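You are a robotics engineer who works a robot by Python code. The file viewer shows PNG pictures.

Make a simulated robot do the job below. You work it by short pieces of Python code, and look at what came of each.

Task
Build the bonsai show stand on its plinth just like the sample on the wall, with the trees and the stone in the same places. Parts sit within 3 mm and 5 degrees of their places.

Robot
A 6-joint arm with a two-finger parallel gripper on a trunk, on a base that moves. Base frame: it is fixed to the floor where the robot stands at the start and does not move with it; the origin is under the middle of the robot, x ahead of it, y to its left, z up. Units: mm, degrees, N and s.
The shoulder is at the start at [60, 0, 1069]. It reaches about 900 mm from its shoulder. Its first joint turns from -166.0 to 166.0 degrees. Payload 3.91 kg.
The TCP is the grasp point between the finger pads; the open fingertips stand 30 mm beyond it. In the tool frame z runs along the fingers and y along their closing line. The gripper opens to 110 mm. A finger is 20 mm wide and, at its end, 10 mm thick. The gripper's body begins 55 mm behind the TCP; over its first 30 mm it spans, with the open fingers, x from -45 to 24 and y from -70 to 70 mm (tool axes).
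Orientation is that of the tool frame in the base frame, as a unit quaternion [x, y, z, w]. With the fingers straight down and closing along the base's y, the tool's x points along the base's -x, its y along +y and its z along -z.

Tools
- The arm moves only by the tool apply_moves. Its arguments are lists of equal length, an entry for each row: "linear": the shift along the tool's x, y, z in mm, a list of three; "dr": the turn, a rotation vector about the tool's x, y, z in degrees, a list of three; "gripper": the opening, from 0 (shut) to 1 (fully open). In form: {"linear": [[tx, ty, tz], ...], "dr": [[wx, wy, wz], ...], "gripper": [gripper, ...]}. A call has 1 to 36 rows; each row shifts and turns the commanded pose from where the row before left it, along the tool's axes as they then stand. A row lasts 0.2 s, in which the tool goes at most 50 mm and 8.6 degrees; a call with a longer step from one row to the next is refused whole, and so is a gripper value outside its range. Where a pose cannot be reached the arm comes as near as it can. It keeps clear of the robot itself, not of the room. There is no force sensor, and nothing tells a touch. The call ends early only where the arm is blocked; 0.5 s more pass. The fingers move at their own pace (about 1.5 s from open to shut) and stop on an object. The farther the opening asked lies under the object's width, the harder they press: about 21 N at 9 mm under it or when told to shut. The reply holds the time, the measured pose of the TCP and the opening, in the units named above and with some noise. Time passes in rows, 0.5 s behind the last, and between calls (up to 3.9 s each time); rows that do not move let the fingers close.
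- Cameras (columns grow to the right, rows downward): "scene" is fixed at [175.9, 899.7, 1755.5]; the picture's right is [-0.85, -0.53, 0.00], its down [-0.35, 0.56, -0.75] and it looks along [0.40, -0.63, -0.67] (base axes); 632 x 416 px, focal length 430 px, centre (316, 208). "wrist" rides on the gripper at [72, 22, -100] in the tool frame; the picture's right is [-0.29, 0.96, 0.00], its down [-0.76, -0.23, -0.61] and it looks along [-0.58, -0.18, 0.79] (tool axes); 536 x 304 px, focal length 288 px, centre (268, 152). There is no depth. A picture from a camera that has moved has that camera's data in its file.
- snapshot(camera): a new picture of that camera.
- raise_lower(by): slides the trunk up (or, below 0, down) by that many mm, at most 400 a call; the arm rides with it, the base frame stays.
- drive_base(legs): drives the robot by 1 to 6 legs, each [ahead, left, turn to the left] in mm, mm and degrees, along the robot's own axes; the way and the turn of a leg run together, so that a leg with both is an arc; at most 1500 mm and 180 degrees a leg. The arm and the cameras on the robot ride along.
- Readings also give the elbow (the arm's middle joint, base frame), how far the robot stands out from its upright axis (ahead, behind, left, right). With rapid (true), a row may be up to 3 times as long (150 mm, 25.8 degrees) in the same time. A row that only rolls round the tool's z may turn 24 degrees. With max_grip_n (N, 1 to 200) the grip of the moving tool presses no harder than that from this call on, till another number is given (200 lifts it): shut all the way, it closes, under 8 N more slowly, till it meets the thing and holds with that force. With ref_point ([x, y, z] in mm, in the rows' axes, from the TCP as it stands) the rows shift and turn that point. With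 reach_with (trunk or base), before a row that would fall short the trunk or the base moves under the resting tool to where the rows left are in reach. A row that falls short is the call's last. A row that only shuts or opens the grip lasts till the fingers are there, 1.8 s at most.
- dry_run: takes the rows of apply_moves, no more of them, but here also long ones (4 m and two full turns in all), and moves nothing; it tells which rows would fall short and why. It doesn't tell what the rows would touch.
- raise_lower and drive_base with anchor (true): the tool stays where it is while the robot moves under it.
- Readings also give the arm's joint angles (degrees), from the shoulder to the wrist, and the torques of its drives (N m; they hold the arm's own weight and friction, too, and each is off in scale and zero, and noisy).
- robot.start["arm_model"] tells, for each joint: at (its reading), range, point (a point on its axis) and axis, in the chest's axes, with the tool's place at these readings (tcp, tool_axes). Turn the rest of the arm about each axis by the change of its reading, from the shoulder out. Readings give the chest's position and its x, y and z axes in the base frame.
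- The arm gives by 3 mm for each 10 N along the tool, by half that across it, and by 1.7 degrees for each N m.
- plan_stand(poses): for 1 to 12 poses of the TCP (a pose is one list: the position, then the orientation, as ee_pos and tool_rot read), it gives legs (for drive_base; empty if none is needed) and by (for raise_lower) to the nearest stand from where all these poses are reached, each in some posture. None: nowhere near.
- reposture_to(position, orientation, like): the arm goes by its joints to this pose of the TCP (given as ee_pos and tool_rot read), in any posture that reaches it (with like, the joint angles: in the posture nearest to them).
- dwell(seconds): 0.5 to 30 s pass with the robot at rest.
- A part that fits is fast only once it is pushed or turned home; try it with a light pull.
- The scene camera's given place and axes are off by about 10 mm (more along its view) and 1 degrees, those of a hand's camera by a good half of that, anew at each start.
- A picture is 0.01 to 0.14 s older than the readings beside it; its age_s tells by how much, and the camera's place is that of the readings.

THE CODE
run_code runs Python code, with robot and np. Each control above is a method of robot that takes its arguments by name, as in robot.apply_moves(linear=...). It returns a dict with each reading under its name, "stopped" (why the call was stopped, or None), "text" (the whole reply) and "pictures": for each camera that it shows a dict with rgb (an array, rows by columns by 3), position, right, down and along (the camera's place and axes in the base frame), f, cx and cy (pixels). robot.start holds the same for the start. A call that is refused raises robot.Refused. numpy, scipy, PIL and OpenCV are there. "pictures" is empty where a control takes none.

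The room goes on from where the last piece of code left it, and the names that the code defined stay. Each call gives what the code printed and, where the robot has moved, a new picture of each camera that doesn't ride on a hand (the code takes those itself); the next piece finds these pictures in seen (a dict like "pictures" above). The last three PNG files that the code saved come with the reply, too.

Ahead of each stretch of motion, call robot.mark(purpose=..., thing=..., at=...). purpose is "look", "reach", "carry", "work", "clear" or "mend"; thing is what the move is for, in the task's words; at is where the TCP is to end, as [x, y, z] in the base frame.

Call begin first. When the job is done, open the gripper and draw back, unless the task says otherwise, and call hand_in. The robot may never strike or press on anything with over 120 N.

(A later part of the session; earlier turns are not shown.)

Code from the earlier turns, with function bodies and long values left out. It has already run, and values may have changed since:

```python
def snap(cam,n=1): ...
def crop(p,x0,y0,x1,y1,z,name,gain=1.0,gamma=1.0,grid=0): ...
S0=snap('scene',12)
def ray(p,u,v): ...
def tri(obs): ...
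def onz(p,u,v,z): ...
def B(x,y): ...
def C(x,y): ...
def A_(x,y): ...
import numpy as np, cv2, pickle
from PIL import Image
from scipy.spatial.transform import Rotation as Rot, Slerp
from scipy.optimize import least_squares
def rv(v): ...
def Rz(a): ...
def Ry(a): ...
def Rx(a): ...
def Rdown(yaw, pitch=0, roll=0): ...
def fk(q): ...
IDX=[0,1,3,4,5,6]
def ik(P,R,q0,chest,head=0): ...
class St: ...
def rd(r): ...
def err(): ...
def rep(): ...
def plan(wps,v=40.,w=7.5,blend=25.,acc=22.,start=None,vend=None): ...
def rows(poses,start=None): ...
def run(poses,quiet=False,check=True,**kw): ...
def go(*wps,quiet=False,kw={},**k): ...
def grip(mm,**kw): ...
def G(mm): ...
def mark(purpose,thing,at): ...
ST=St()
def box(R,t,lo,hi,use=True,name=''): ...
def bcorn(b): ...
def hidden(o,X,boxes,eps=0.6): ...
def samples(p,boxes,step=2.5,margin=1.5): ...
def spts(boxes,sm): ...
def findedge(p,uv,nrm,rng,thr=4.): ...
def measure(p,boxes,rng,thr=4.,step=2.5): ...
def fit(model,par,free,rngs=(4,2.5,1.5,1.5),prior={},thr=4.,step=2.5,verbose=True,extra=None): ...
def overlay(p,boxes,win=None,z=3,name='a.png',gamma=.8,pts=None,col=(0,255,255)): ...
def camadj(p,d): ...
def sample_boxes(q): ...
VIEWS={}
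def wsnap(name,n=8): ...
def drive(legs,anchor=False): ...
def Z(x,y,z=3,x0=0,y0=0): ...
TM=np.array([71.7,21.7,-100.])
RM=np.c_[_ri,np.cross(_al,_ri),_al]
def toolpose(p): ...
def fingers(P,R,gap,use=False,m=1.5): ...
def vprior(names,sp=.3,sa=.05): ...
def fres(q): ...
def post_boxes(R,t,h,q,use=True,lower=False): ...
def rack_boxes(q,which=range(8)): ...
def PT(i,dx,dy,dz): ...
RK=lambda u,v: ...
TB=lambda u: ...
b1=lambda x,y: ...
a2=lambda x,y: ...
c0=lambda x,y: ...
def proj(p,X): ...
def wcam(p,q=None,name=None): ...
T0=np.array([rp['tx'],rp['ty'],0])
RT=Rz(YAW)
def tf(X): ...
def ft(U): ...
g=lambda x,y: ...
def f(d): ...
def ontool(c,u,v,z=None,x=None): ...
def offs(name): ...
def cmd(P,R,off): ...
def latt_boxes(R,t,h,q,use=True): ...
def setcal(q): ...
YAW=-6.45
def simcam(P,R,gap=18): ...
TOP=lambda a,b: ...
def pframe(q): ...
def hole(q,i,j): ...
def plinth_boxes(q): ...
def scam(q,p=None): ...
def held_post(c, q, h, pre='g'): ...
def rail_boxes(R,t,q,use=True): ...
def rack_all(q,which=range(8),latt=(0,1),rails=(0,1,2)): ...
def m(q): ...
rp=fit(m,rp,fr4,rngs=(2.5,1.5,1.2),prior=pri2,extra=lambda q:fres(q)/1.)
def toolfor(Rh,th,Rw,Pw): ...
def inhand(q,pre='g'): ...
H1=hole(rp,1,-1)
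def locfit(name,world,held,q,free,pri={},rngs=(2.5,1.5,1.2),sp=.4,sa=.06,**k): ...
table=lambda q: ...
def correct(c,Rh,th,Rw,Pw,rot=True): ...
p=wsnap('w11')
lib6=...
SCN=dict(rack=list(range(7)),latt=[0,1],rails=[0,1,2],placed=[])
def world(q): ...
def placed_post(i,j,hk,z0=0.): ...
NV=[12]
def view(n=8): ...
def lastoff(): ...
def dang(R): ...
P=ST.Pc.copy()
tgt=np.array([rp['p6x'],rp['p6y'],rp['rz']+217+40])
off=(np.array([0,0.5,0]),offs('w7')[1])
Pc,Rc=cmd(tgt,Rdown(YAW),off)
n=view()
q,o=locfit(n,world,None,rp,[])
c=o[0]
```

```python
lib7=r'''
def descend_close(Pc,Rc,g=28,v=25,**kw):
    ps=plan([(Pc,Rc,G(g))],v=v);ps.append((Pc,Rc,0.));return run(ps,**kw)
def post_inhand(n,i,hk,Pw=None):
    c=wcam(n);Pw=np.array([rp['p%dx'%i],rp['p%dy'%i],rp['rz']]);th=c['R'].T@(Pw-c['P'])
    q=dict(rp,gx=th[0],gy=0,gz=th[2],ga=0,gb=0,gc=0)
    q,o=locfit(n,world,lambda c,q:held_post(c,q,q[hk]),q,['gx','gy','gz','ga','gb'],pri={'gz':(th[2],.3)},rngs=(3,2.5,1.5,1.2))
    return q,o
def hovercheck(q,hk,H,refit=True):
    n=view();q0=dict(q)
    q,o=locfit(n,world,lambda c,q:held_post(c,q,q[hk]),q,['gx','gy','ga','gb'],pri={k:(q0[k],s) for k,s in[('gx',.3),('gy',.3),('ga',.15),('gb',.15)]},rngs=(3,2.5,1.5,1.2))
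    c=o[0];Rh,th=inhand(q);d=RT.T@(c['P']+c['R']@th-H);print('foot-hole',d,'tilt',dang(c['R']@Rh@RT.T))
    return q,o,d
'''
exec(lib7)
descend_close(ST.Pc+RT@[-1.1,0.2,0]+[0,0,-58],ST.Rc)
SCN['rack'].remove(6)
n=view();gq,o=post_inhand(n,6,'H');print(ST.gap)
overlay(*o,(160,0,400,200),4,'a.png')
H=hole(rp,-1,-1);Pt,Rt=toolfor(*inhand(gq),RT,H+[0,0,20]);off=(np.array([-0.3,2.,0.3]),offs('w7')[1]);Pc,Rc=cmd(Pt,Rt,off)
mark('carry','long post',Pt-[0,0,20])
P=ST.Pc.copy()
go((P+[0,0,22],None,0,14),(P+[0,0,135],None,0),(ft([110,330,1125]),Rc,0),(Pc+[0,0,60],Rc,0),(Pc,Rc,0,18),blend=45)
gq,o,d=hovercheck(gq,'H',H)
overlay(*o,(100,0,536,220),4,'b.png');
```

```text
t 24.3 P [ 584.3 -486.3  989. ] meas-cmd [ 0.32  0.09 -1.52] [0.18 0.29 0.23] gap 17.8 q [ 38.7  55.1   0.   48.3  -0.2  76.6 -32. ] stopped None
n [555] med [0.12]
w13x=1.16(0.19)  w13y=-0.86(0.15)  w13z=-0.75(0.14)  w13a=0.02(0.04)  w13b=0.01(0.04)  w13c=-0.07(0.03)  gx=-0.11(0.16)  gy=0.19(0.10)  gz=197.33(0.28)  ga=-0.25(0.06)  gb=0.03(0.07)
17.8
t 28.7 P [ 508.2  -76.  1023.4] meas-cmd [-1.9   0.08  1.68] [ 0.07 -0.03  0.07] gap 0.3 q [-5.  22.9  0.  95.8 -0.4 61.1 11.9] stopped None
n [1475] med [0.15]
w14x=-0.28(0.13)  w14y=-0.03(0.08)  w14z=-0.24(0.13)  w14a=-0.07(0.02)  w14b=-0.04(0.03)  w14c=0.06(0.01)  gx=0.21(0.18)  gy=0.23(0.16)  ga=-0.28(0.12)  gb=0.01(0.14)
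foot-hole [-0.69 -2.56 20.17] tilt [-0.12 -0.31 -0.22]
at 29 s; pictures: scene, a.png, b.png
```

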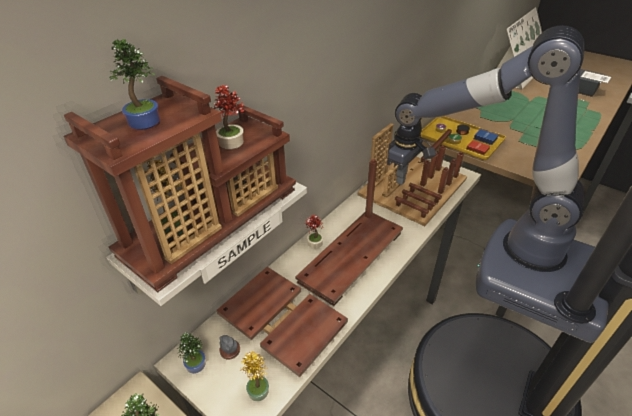

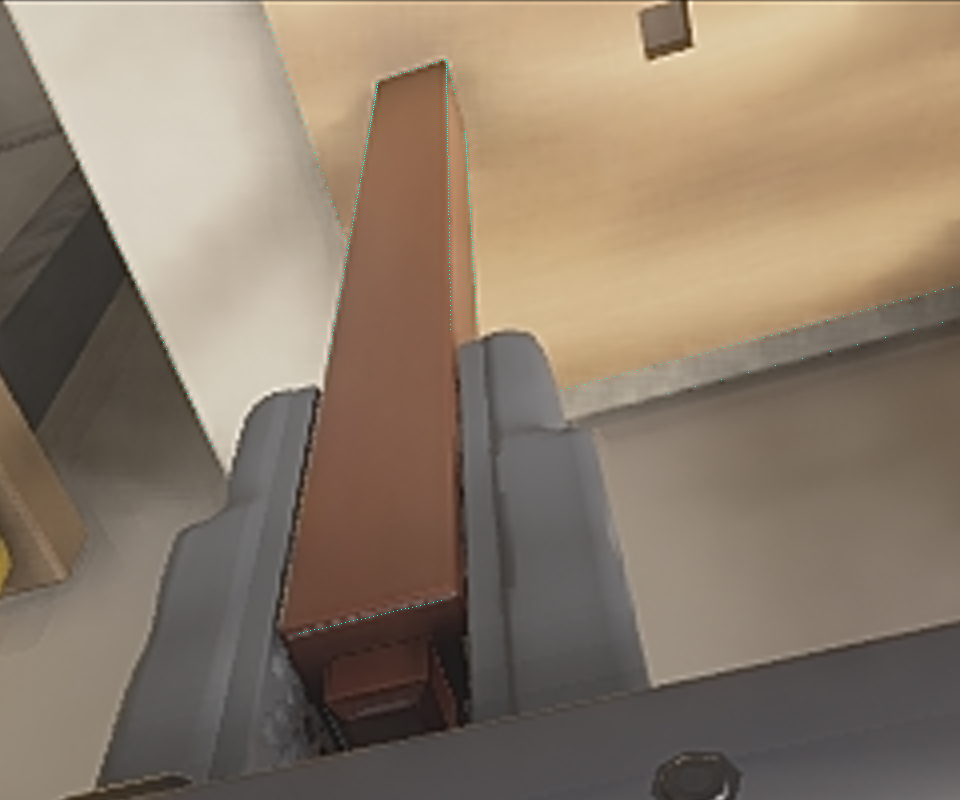

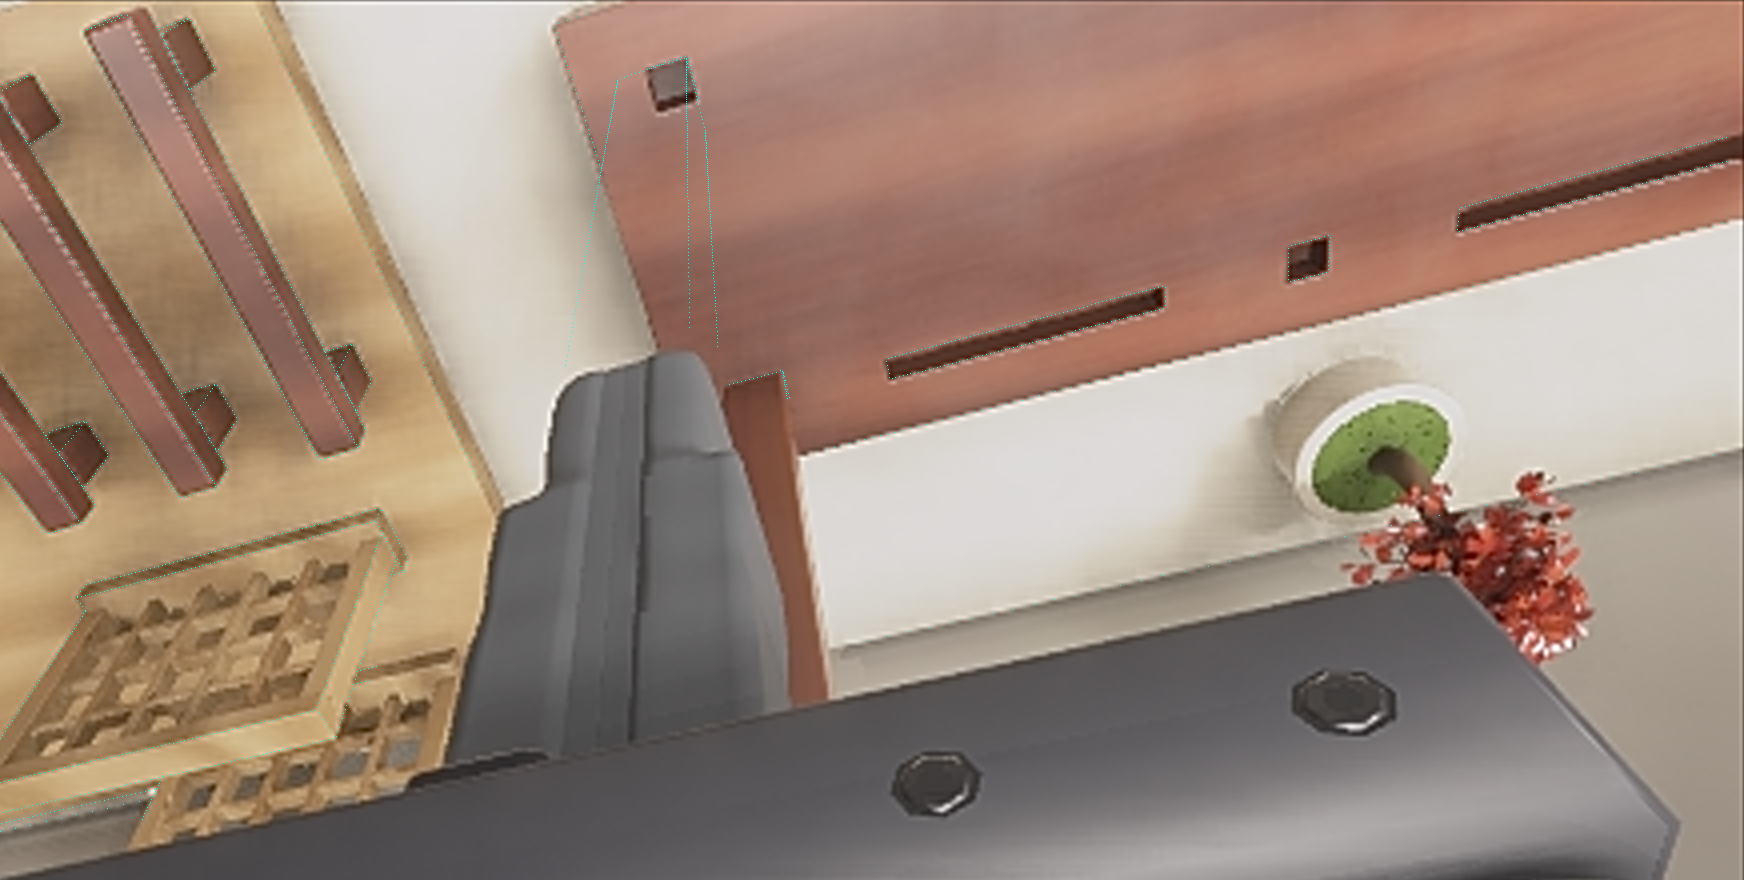

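```python
S1=snap('scene',12)
Image.fromarray(np.hstack([crop(S0,360,90,490,235,7,None,gamma=.7),crop(S1,360,90,490,235,7,None,gamma=.7)])).save('a.png')
overlay(wcam('w14'),world(rp),(0,0,280,240),6,'b.png')
print(ST.last['text'])
ps=plan([(P+[0,0,22],None,0,14),(P+[0,0,135],None,0),(ft([110,330,1125]),Rc,0),(Pc+[0,0,60],Rc,0),(Pc,Rc,0,18)],blend=45,start=(P,Rc,0))
print(np.array([tf(p[0]) for p in ps]))
```

```text
clock: 28.7
ee_pos: [508.2, -76.0, 1023.4]
tool_rot: [0.058, 0.998, -0.003, 0.001]
finger_gap: 0.3
joint angles: [-5.0, 22.9, 0.0, 95.8, -0.4, 61.1, 11.9]
joint torques: [-0.61, -10.7, 0.37, -5.92, 0.14, 0.04, -0.12]
elbow: [229.5, -97.9, 1420.1]
joints allow a turn about the tool's z of: [160.0, -180.0]
trunk travel left (down, up): [-509.0, 81.0]
robot x, y, heading: [52.2, -109.5, 0.2]
stands out: [500.0, 296.0, 296.0, 296.0]
chest position: [54.1, -109.5, 1068.1]
chest axes: [[1.0, 0.0016, -0.0006], [-0.0016, 1.0, -0.0005], [0.0006, 0.0005, 1.0]]
[[ 215.55   93.34 1000.98]
 [ 215.55   93.34 1015.11]
 [ 215.55   93.34 1043.52]
 [ 215.54   93.36 1082.72]
 [ 211.66  102.06 1112.41]
 [ 200.82  126.37 1124.97]
 [ 185.03  161.76 1125.37]
 [ 169.05  197.59 1125.29]
 [ 153.07  233.42 1125.21]
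 [ 137.09  269.25 1125.13]
 [ 121.68  305.17 1124.61]
 [ 111.02  341.81 1120.4 ]
 [ 105.88  379.3  1111.9 ]
 [ 102.73  417.09 1101.86]
 [  99.57  454.89 1091.81]
 [  97.25  482.62 1079.53]
 [  96.6   490.5  1067.04]
 [  96.4   492.86 1051.21]
 [  96.4   492.86 1033.55]
 [  96.4   492.86 1021.72]]
at 29 s; pictures: a.png, b.png
```

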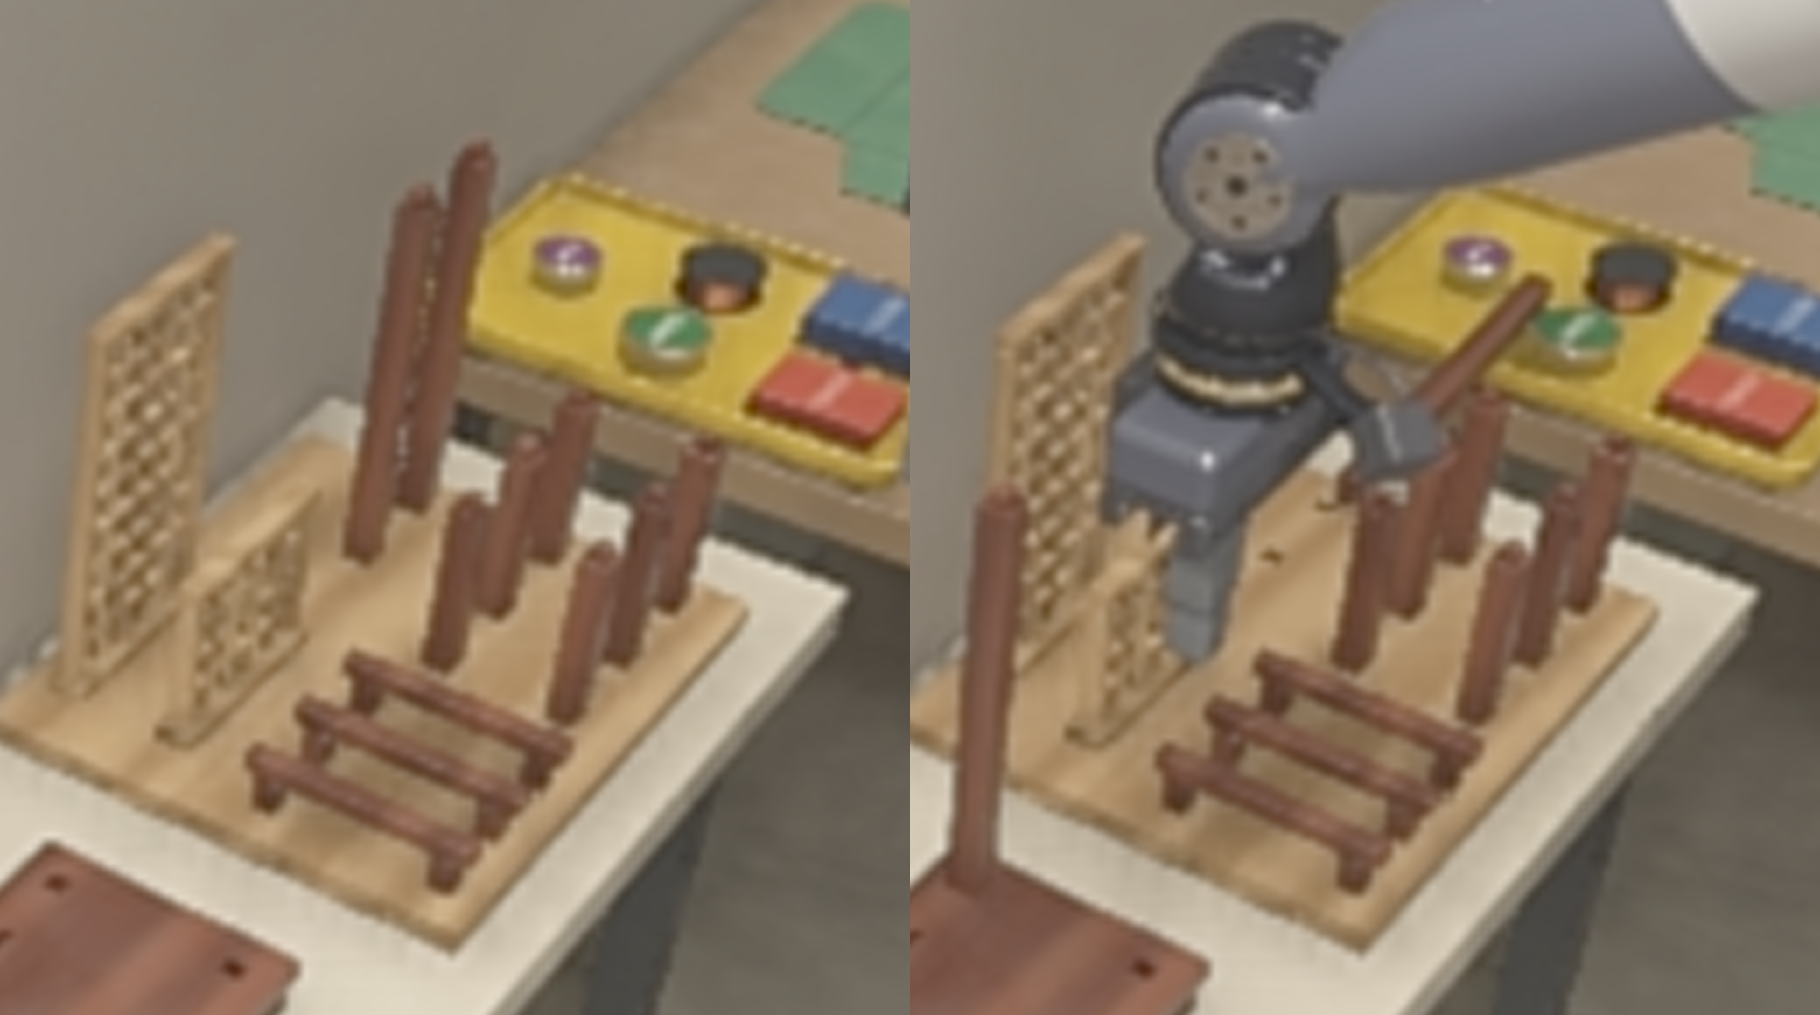

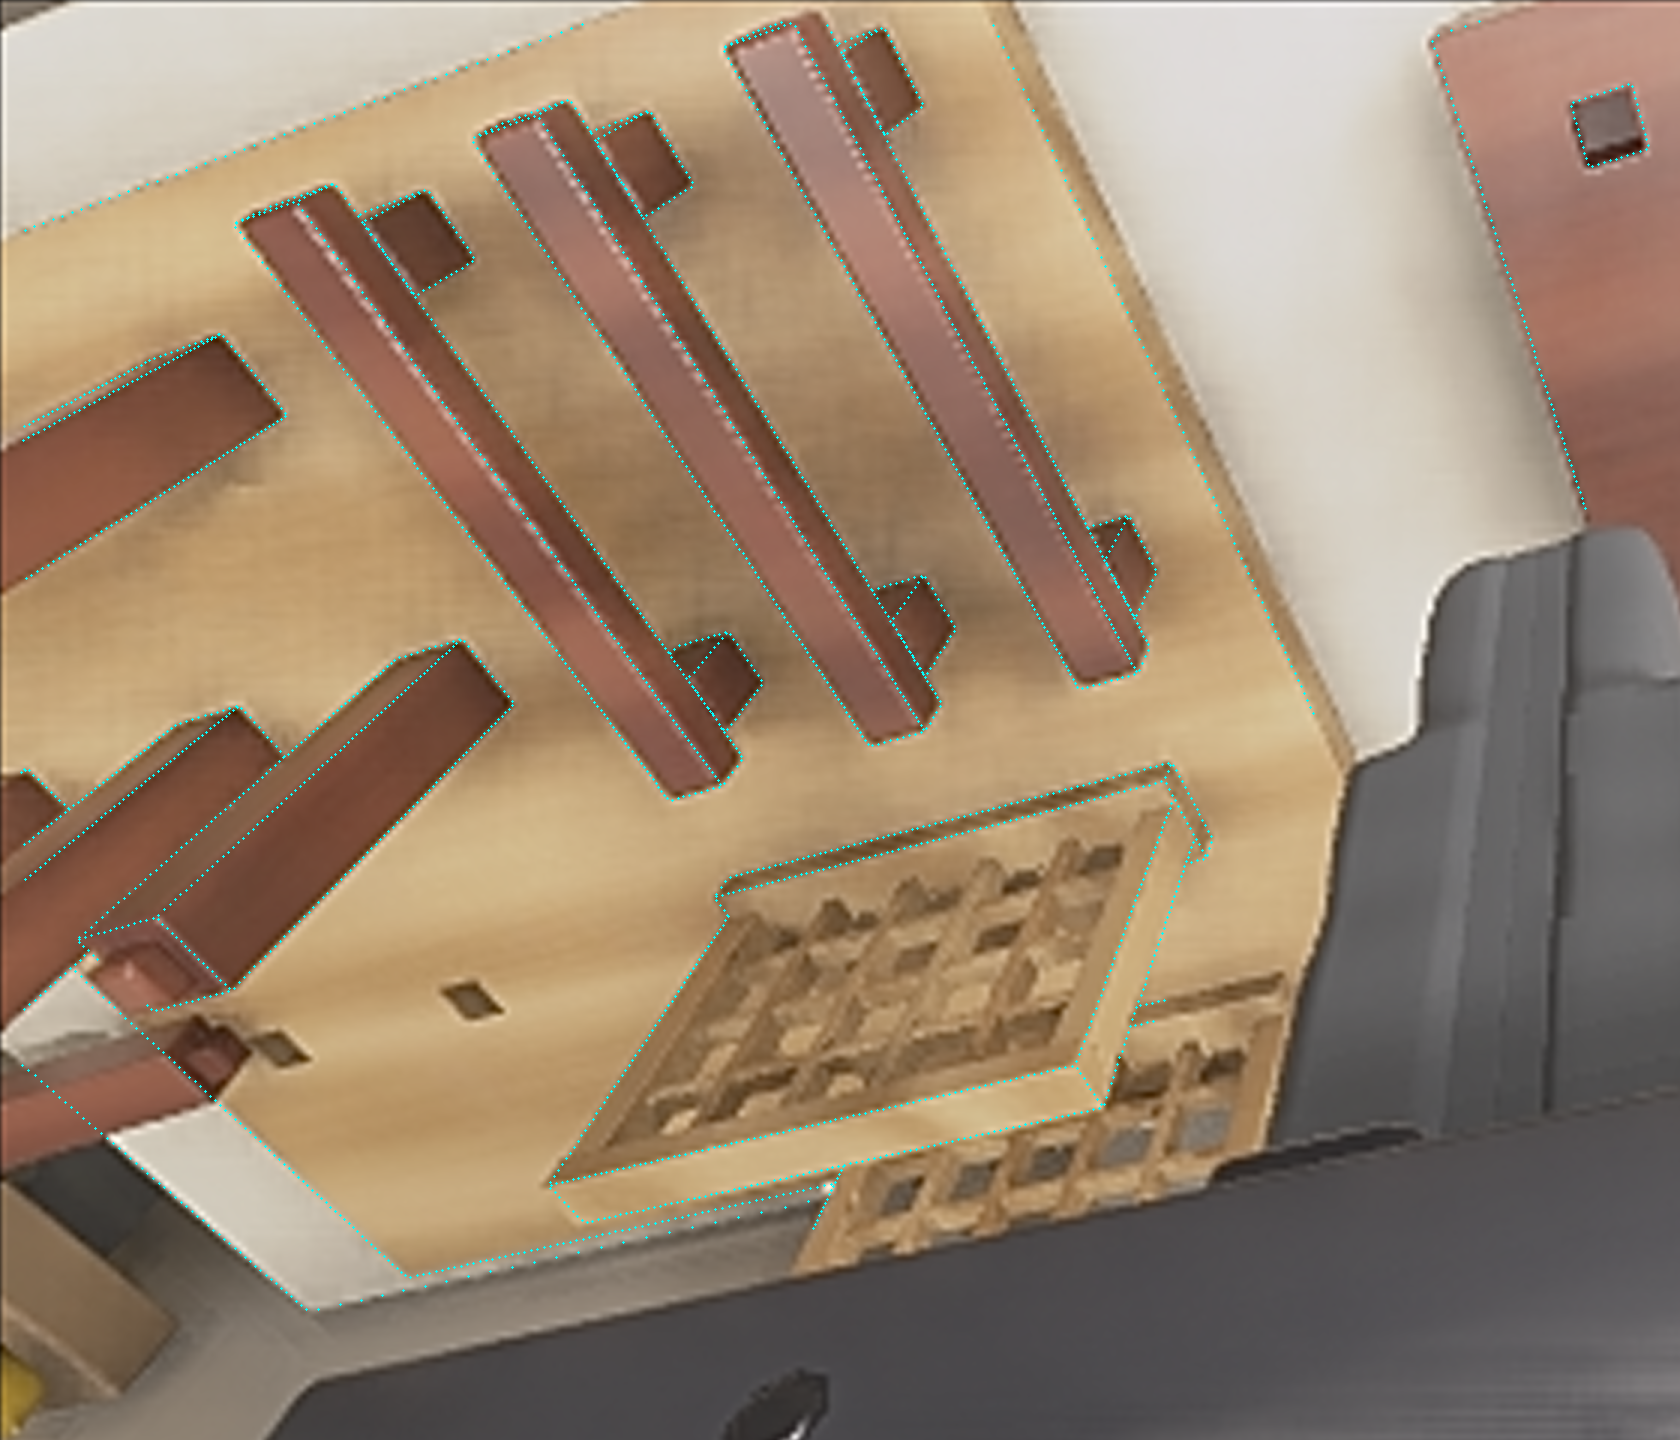

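```python
sc=scam(rp,S1);c14=wcam('w14')
lo,e=tri([(sc,*Z(1348-910,490,7,360,90)),(c14,*Z(225,1060,6))]);print(tf(lo),e)
o_,d_=ray(sc,*Z(1538-910,285,7,360,90))
for z in range(780,900,10):
    X=o_+d_*(z-o_[2])/d_[2];print(z,tf(X),np.linalg.norm(X-lo))
# things on the desk
c1,c2=wcam('w1'),wcam('w2');c0=wcam('w0')
for nm,a,b in[('spool',(262,512),(112,302)),('red corner',(307,396),(140,124)),('red corner2',(412,381),(262,80))]:
    X,e=tri([(c1,*Z(*a)),(c2,*Z(*b))]);print(nm,tf(X),e)
X,e=tri([(sc,*C(1050,368)),(c2,*Z(275,245))]);print('feed',tf(X),e)
X,e=tri([(sc,*C(912,262)),(c2,*Z(305,415))]);print('paste',tf(X),e)
Image.fromarray(np.hstack([crop(VIEWS[n],200,50,330,200,5,None,gamma=.6) for n in['w4','w5','w13']])).save('a.png')
for l in ST.log[-6:]: print(l['t'],l['gap'],l['tq'])
```

```text
[172.16 175.6  865.71] [0.8789536235977611, 0.8789536235979107]
780 [ 233.41 -216.95  780.  ] 406.44228004607726
790 [ 227.58 -200.19  790.  ] 387.33073756933663
800 [ 221.74 -183.44  800.  ] 368.3538453024285
810 [ 215.91 -166.68  810.  ] 349.5335352413145
820 [ 210.07 -149.92  820.  ] 330.8965261129584
830 [ 204.24 -133.17  830.  ] 312.47561753692526
840 [ 198.4  -116.41  840.  ] 294.31138942057356
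850 [192.57 -99.65 850.  ] 276.4544413757556
860 [186.74 -82.89 860.  ] 258.9683459348272
870 [180.9  -66.14 870.  ] 241.9335281894311
880 [175.07 -49.38 880.  ] 225.452304832483
890 [169.23 -32.62 890.  ] 209.65527246529751
spool [ 172.23 -211.72  818.62] [3.029956525046276, 3.0299565250463107]
red corner [ 108.   -148.65  812.85] [0.4140156312105252, 0.41401563121053053]
red corner2 [106.86 -88.79 815.02] [2.907533189913035, 2.907533189913091]
feed [ 171.13 -122.36  818.2 ] [2.0200481545803353, 2.020048154580206]
paste [ 257.   -169.87  815.29] [0.8119488760041988, 0.8119488760041399]
16.6 17.8 [-0.28, -14.99, -0.11, -5.39, 0.24, 0.51, -0.11]
17.8 17.7 [-0.01, -6.77, 0.12, -1.09, 0.08, 0.31, -0.04]
18.5 33.9 [-0.41, -15.57, -0.34, -6.37, 0.11, 0.09, -0.06]
22.4 35.9 [-0.52, -20.3, -0.14, -6.56, 0.05, 0.07, -0.06]
24.3 17.8 [-0.29, -19.66, -0.01, -7.17, -0.06, 0.08, -0.06]
28.7 0.3 [-0.61, -10.7, 0.37, -5.92, 0.14, 0.04, -0.12]
at 29 s; pictures: a.png
```

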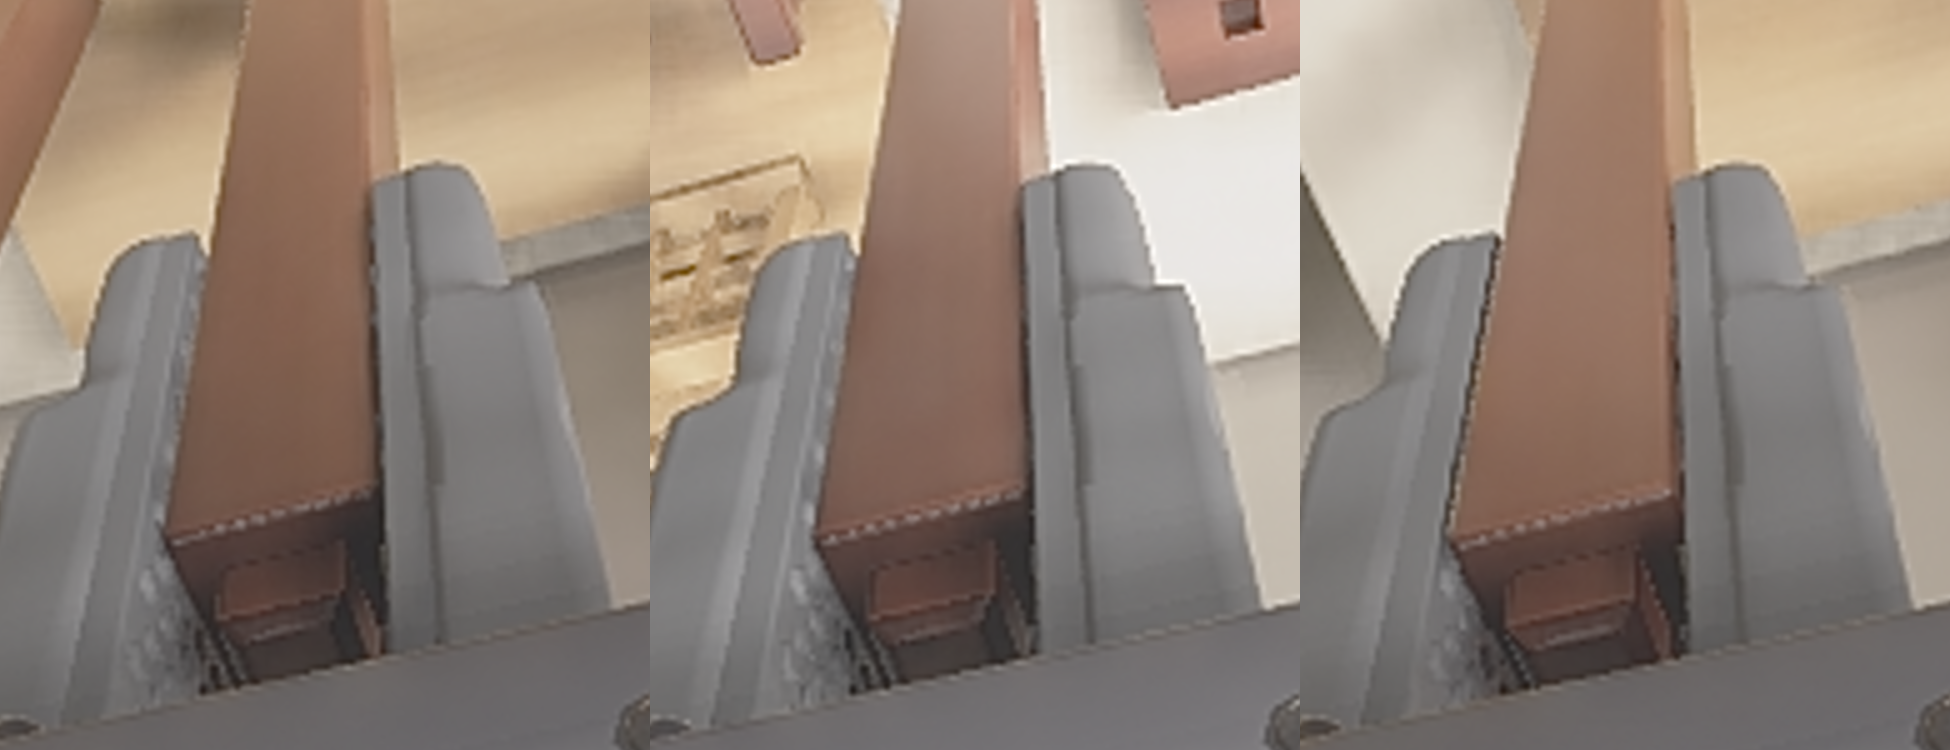

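```python
lib8=r'''
def boxpts(lo,hi,st=8.):
    ax=[np.linspace(lo[k],hi[k],max(2,int(abs(hi[k]-lo[k])/st)+2)) for k in range(3)]
    g=np.array(np.meshgrid(*ax,indexing='ij')).reshape(3,-1).T
    on=np.zeros(len(g),bool)
    for k in range(3): on|=np.isclose(g[:,k],lo[k])|np.isclose(g[:,k],hi[k])
    return g[on]
_BODY=np.vstack([boxpts((-24,-53,-75),(24,53,-55)),boxpts((-46,-30,-130),(-24,30,-55)),boxpts((-30,-55,-135),(30,55,-75))])
_CAM=boxpts((-20,-16,-34),(20,16,2))@RM.T+TM
def hand_parts(gap):
    f=[]
    for s in(-1,1):
        f+=[boxpts((-10,s*gap/2,10),(10,s*(gap/2+10),30),6),boxpts((-10,s*gap/2,-45),(10,s*(gap/2+15),10),6),boxpts((-13,s*gap/2,-55),(13,s*(gap/2+16),-42),6)]
    return dict(finger=np.vstack(f),body=_BODY,cam=_CAM)
def bdist(X,b):
    d=np.abs((X-b['c'])@b['R'])-b['h'];return np.linalg.norm(np.maximum(d,0),axis=1)+np.minimum(d.max(1),0)
def tbox(lo,hi,name): return box(RT,T0,lo,hi,use=False,name=name)
def room():
    return [tbox((320,-1500,0),(400,2500,2500),'wall'),tbox((0,0,750),(320,1230,775),'table'),tbox((-300,-900,765),(320,-48,822),'desk'),
      tbox((150,830,1110),(320,1240,1160),'wallshelf'),tbox((165,850,1160),(320,1230,1560),'sample'),tbox((0,1265,700),(320,1700,950),'sidetable')]
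EXTRA={}
def obstacles():
    bs=[dict(b,name=b['name'] or 'part@%d,%d,%d'%tuple(tf(b['c']))) for b in world(rp) if b['h'][2]>.5 and b['h'][1]<500]
    return bs+room()+[dict(b,name=k) for k,v in EXTRA.items() for b in v]
def clearance(poses,held=None,skip=(),arm=True,show=6,sub=3,chest=None,head=None,start=None,q0=None):
    obs=[b for b in obstacles() if not any(s in b['name'] for s in skip)];best={};q=ST.q.copy() if q0 is None else np.array(q0,float);prev=start or (ST.Pc,ST.Rc,ST.g);qs=[]
    chest=ST.chest if chest is None else np.array(chest,float);head=ST.head if head is None else head
    for k,(P,R,g) in enumerate(poses):
        sl=Slerp([0,1],Rot.from_matrix(np.array([prev[1],R])))
        for a in np.arange(1,sub+1)/sub:
            Pa=prev[0]+(P-prev[0])*a;Ra=sl([a]).as_matrix()[0];parts={n:(x@Ra.T+Pa,0) for n,x in hand_parts(max(g*110,HELDW[0] if held is not None else 0)).items()}
            parts['wrist']=(np.array([Pa-Ra[:,2]*d for d in(150,175,205)]),50)
            if held is not None: parts['held']=(held@Ra.T+Pa,0)
            if arm and a==1:
                q,e=ik(Pa,Ra,q,chest,head);qs.append(np.r_[q[IDX],e]);J=fk(q)[2]@Rz(head).T+chest
                parts['forearm']=(np.linspace(J[3],J[5],14),52);parts['upper']=(np.linspace(J[1],J[3],14),62)
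            for n,(X,r) in parts.items():
                for b in obs:
                    if np.linalg.norm(X[0]-b['c'])>np.linalg.norm(b['h'])+450: continue
                    d=bdist(X,b).min()-r
                    if d<best.get((n,b['name']),(1e9,))[0]: best[(n,b['name'])]=(d,k)
        prev=(P,R,g)
    for key,v in sorted(best.items(),key=lambda x:x[1][0])[:show]: print('  clr %.0f row %d/%d'%(v[0],v[1],len(poses)),key)
    if qs:
        qs=np.array(qs);print('  q min',qs.min(0).round(0),'max',qs.max(0).round(0),'maxstep',np.abs(np.diff(qs[:,:6],axis=0)).max(0).round(0) if len(qs)>1 else '');clearance.q=q
    return min(v[0] for v in best.values())
HELDW=[18.]
'''
exec(lib8)
EXTRA['fallen']=[tbox((198,-150,790),(222,88,830),'')]
EXTRA['redtree']=[tbox((240,670,775),(310,745,885),'')]
Ra=Rdown(YAW+40)
ps=plan([(ft([100,400,1030]),None,G(45)),(ft([160,10,985]),Ra,G(45))]);ps=[(p,r,G(45)) for p,r,g in ps]
clearance(ps)
mark('mend','long post',ft([160,10,985]))
run(ps);n=view();q,o=locfit(n,world,None,rp,[]);print(n)
overlay(*o,None,3.5,'a.png');
```

```text
clr 65 row 12/14 ('finger', 'part@136,93,893')
  clr 68 row 0/14 ('body', 'part@192,494,1023')
  clr 68 row 12/14 ('finger', 'part@136,93,841')
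  clr 69 row 0/14 ('body', 'part@192,494,913')
  clr 72 row 10/14 ('finger', 'part@136,153,893')
  clr 75 row 1/14 ('finger', 'part@192,494,913')
  q min [ -3.  22.  46.  -0.  61. -82.   0.] max [48. 57. 96. -0. 77. 10.  0.] maxstep [6. 5. 8. 0. 3. 9.]
t 32.9 P [ 517.7 -560.9  984.5] meas-cmd [-1.78  2.12 -0.5 ] [-0.08 -0.14 -0.2 ] gap 45.2 q [ 48.2  55.9   0.   47.8   0.1  76.  -81.6] stopped None
n [681] med [0.2]
w15x=0.44(0.10)  w15y=-0.90(0.10)  w15z=-0.58(0.14)  w15a=0.04(0.03)  w15b=-0.06(0.03)  w15c=0.02(0.02)
w15
at 33 s; pictures: scene, a.png
```

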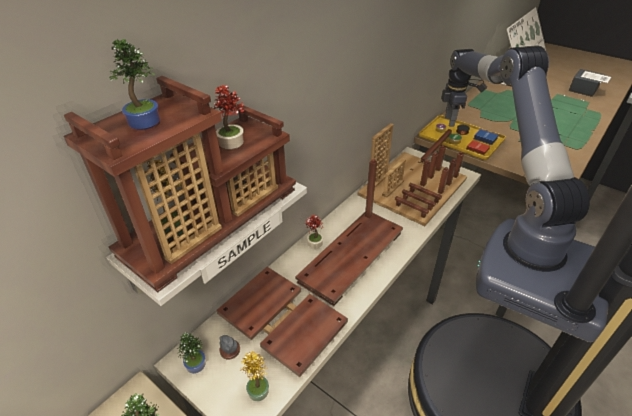

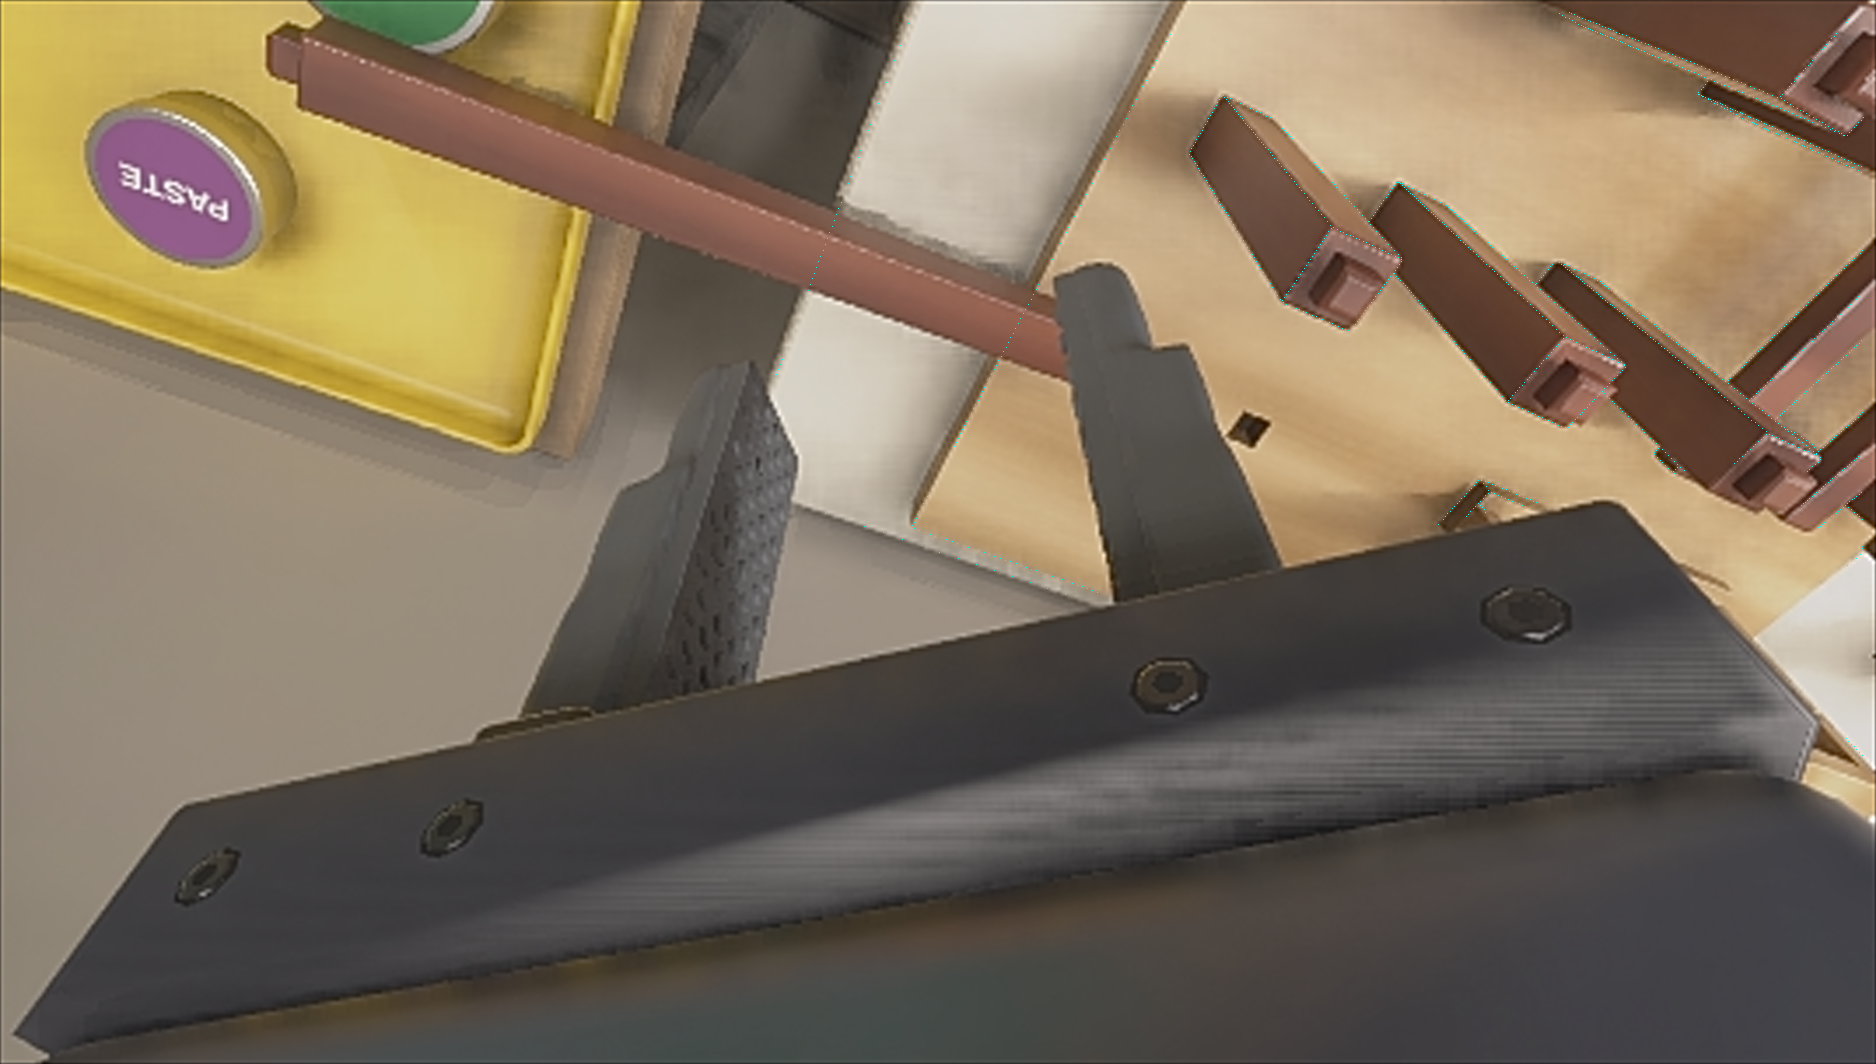

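```python
def post_full(R,t,h,q,use=True):
    return post_boxes(R,t,h,q,use)+[box(R,t,(-5,-5,-7.5),(5,5,0),use=False)]
def fpose(q): return RT@Rz(q['fyaw'])@Rx(90-q['fpit'])@Rz(q['frol']),ft([q['fu'],q['fv'],q['fz']])
c15=wcam('w15')
for z in(815,820,825,830): print(z,[tf(onz(c15,*Z(*x,3.5),z)) for x in[(304,42),(299,108)]],[tf(onz(c15,*Z(*x,3.5),z-12)) for x in[(1058,325),(1068,382)]])
fq=dict(rp,fu=213,fv=75,fz=801,fyaw=-1,fpit=3.5,frol=0)
R,t=fpose(fq);print(R[:,2])
obs=[('w15',(-9,9,217),Z(304,42,3.5)),('w15',(9,9,217),Z(299,108,3.5)),('w15',(-9,-9,217),Z(322,17,3.5)),('w14',(9,9,0),Z(215,1101,6)),('w14',(-9,9,0),Z(168,1050,6)),('w14',(-9,-9,0),Z(200,1015,6))]
FK=['fu','fv','fz','fyaw','fpit','frol']
def f(x):
    q=dict(fq);q.update(zip(FK,x));R,t=fpose(q);return np.r_[np.ravel([proj(wcam(n),R@np.array(X)+t)-uv for n,X,uv in obs]),(q['fz']-801)/.5,q['frol']/1]
s=least_squares(f,[fq[k] for k in FK]);print(s.x,s.fun);fq.update(zip(FK,s.x))
mm=lambda q:[(wcam(n),post_full(*fpose(q),q['H'],q)+[dict(b,use=False) for b in world(q)]) for n in['w14','w15']]
fq=fit(mm,fq,FK,rngs=(3,2,1.5,1.2),prior={'fz':(801,.5)})
overlay(*mm(fq)[1],(50,0,350,130),6,'a.png');overlay(*mm(fq)[0],(0,140,100,210),12,'b.png');
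```

```text
815 [array([ 205.04, -138.79,  815.  ]), array([ 222.3 , -139.29,  815.  ])] [array([203.25,  72.23, 803.  ]), array([219.58,  84.32, 803.  ])]
820 [array([ 202.94, -136.52,  820.  ]), array([ 219.88, -137.01,  820.  ])] [array([201.27,  70.7 , 808.  ]), array([217.31,  82.57, 808.  ])]
825 [array([ 200.83, -134.24,  825.  ]), array([ 217.46, -134.73,  825.  ])] [array([199.29,  69.16, 813.  ]), array([215.04,  80.82, 813.  ])]
830 [array([ 198.73, -131.97,  830.  ]), array([ 215.04, -132.44,  830.  ])] [array([197.31,  67.62, 818.  ]), array([212.77,  79.07, 818.  ])]
[-0.13 -0.99  0.06]
[208.02  86.56 800.89  -1.93   9.21   0.01] [-0.52 -1.22 -0.85  1.89  1.54 -0.48  0.28  0.6  -0.68  0.64  0.14 -0.97 -0.21  0.01]
n [40, 272] med [0.22 0.1 ]
fu=207.80(0.19)  fv=86.12(0.35)  fz=801.16(0.40)  fyaw=-1.79(0.14)  fpit=8.35(0.32)  frol=0.43(0.36)
at 33 s; pictures: a.png, b.png
```

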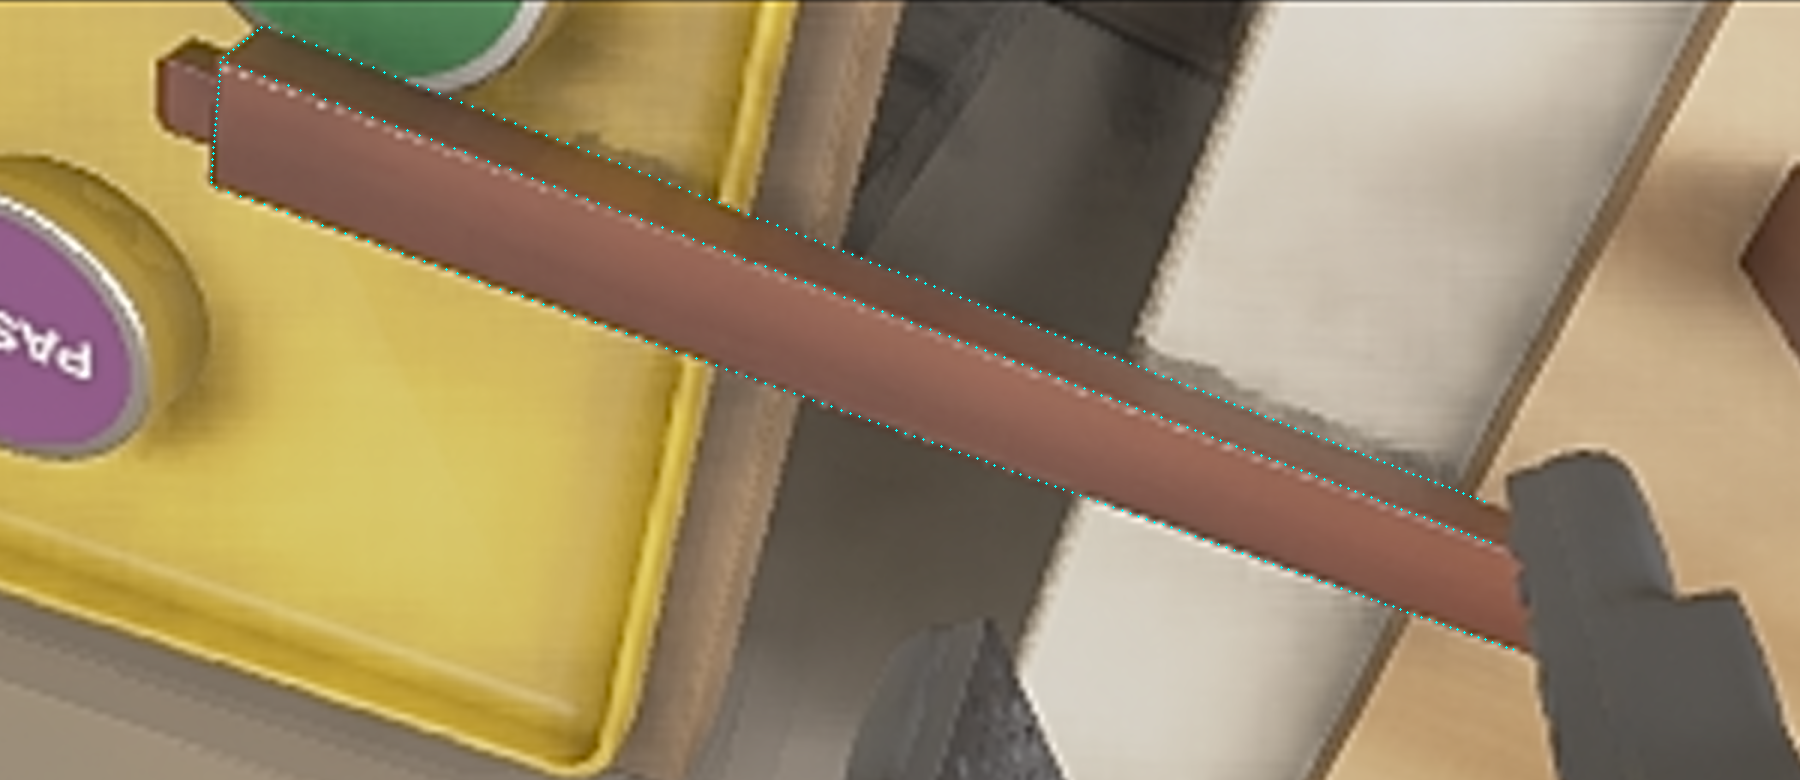

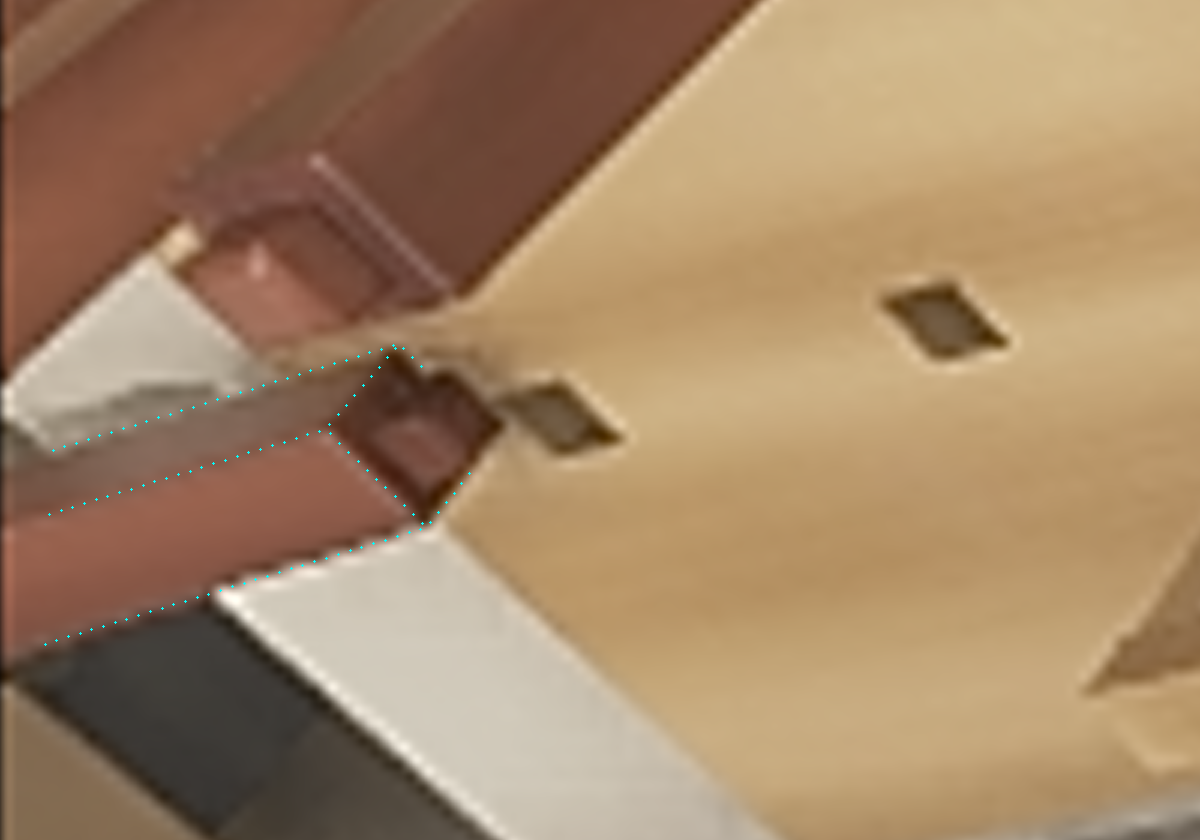

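```python
def const_g(ps,g): return [(p,r,g) for p,r,_ in ps]
Rf,tfoot=fpose(fq);mid=tfoot+Rf[:,2]*108
EXTRA['fallen']=post_full(Rf,tfoot,217,rp)
Rg=Rdown(YAW+90+fq['fyaw']);off=offs('w15');off=(np.array([-.5,1,0]),np.eye(3))
Pc,Rc=cmd(mid+[0,0,8+60],Rg,off)
ps=const_g(plan([(Pc+[0,0,45],Rc,None),(Pc,Rc,None,20)],v=35),ST.g)
clearance(ps+plan([(Pc-[0,0,60],Rc,None)],start=(Pc,Rc,ST.g)))
mark('mend','long post',mid+[0,0,8])
run(ps);n=view();q,o=locfit(n,world,None,rp,[]);print(n)
mm=lambda q:[(wcam(n),post_full(*fpose(q),q['H'],q)+[dict(b,use=False) for b in world(q)]) for n in['w14','w15','w16']]
fq=fit(mm,fq,FK,rngs=(3,2,1.5,1.2),prior={'fz':(801,.5)})
Rf,tfoot=fpose(fq);mid=tfoot+Rf[:,2]*108;print('tool-mid',RT.T@(o[0]['P']-mid))
overlay(o[0],o[1]+post_full(Rf,tfoot,217,rp),None,3.5,'a.png');
```

```text
clr 13 row 11/14 ('finger', 'fallen')
  clr 15 row 13/14 ('finger', 'desk')
  clr 22 row 13/14 ('finger', 'table')
  clr 50 row 13/14 ('body', 'fallen')
  clr 58 row 13/14 ('body', 'desk')
  clr 59 row 8/14 ('body', 'wall')
  q min [  48.   57.   29.   -0.   72. -129.    0.] max [ 48.  80.  46.  -0.  81. -84.   0.] maxstep [0. 2. 3. 0. 2. 7.]
t 35.4 P [ 559.5 -597.3  885. ] meas-cmd [-1.24  2.17  0.16] [ 0.01  0.16 -0.19] gap 45.2 q [  47.6   73.4    0.    30.7   -0.1   75.9 -129.2] stopped None
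n [233] med [0.26]
w16x=-0.12(0.18)  w16y=-0.16(0.16)  w16z=-1.27(0.24)  w16a=-0.07(0.06)  w16b=-0.04(0.05)  w16c=0.04(0.04)
w16
n [40, 271, 285] med [0.21 0.47 0.23]
fu=207.26(0.09)  fv=86.90(0.14)  fz=802.09(0.28)  fyaw=-1.88(0.05)  fpit=8.73(0.14)  frol=4.66(0.17)
tool-mid [ 0.03 -0.46 64.9 ]
at 35 s; pictures: scene, a.png
```

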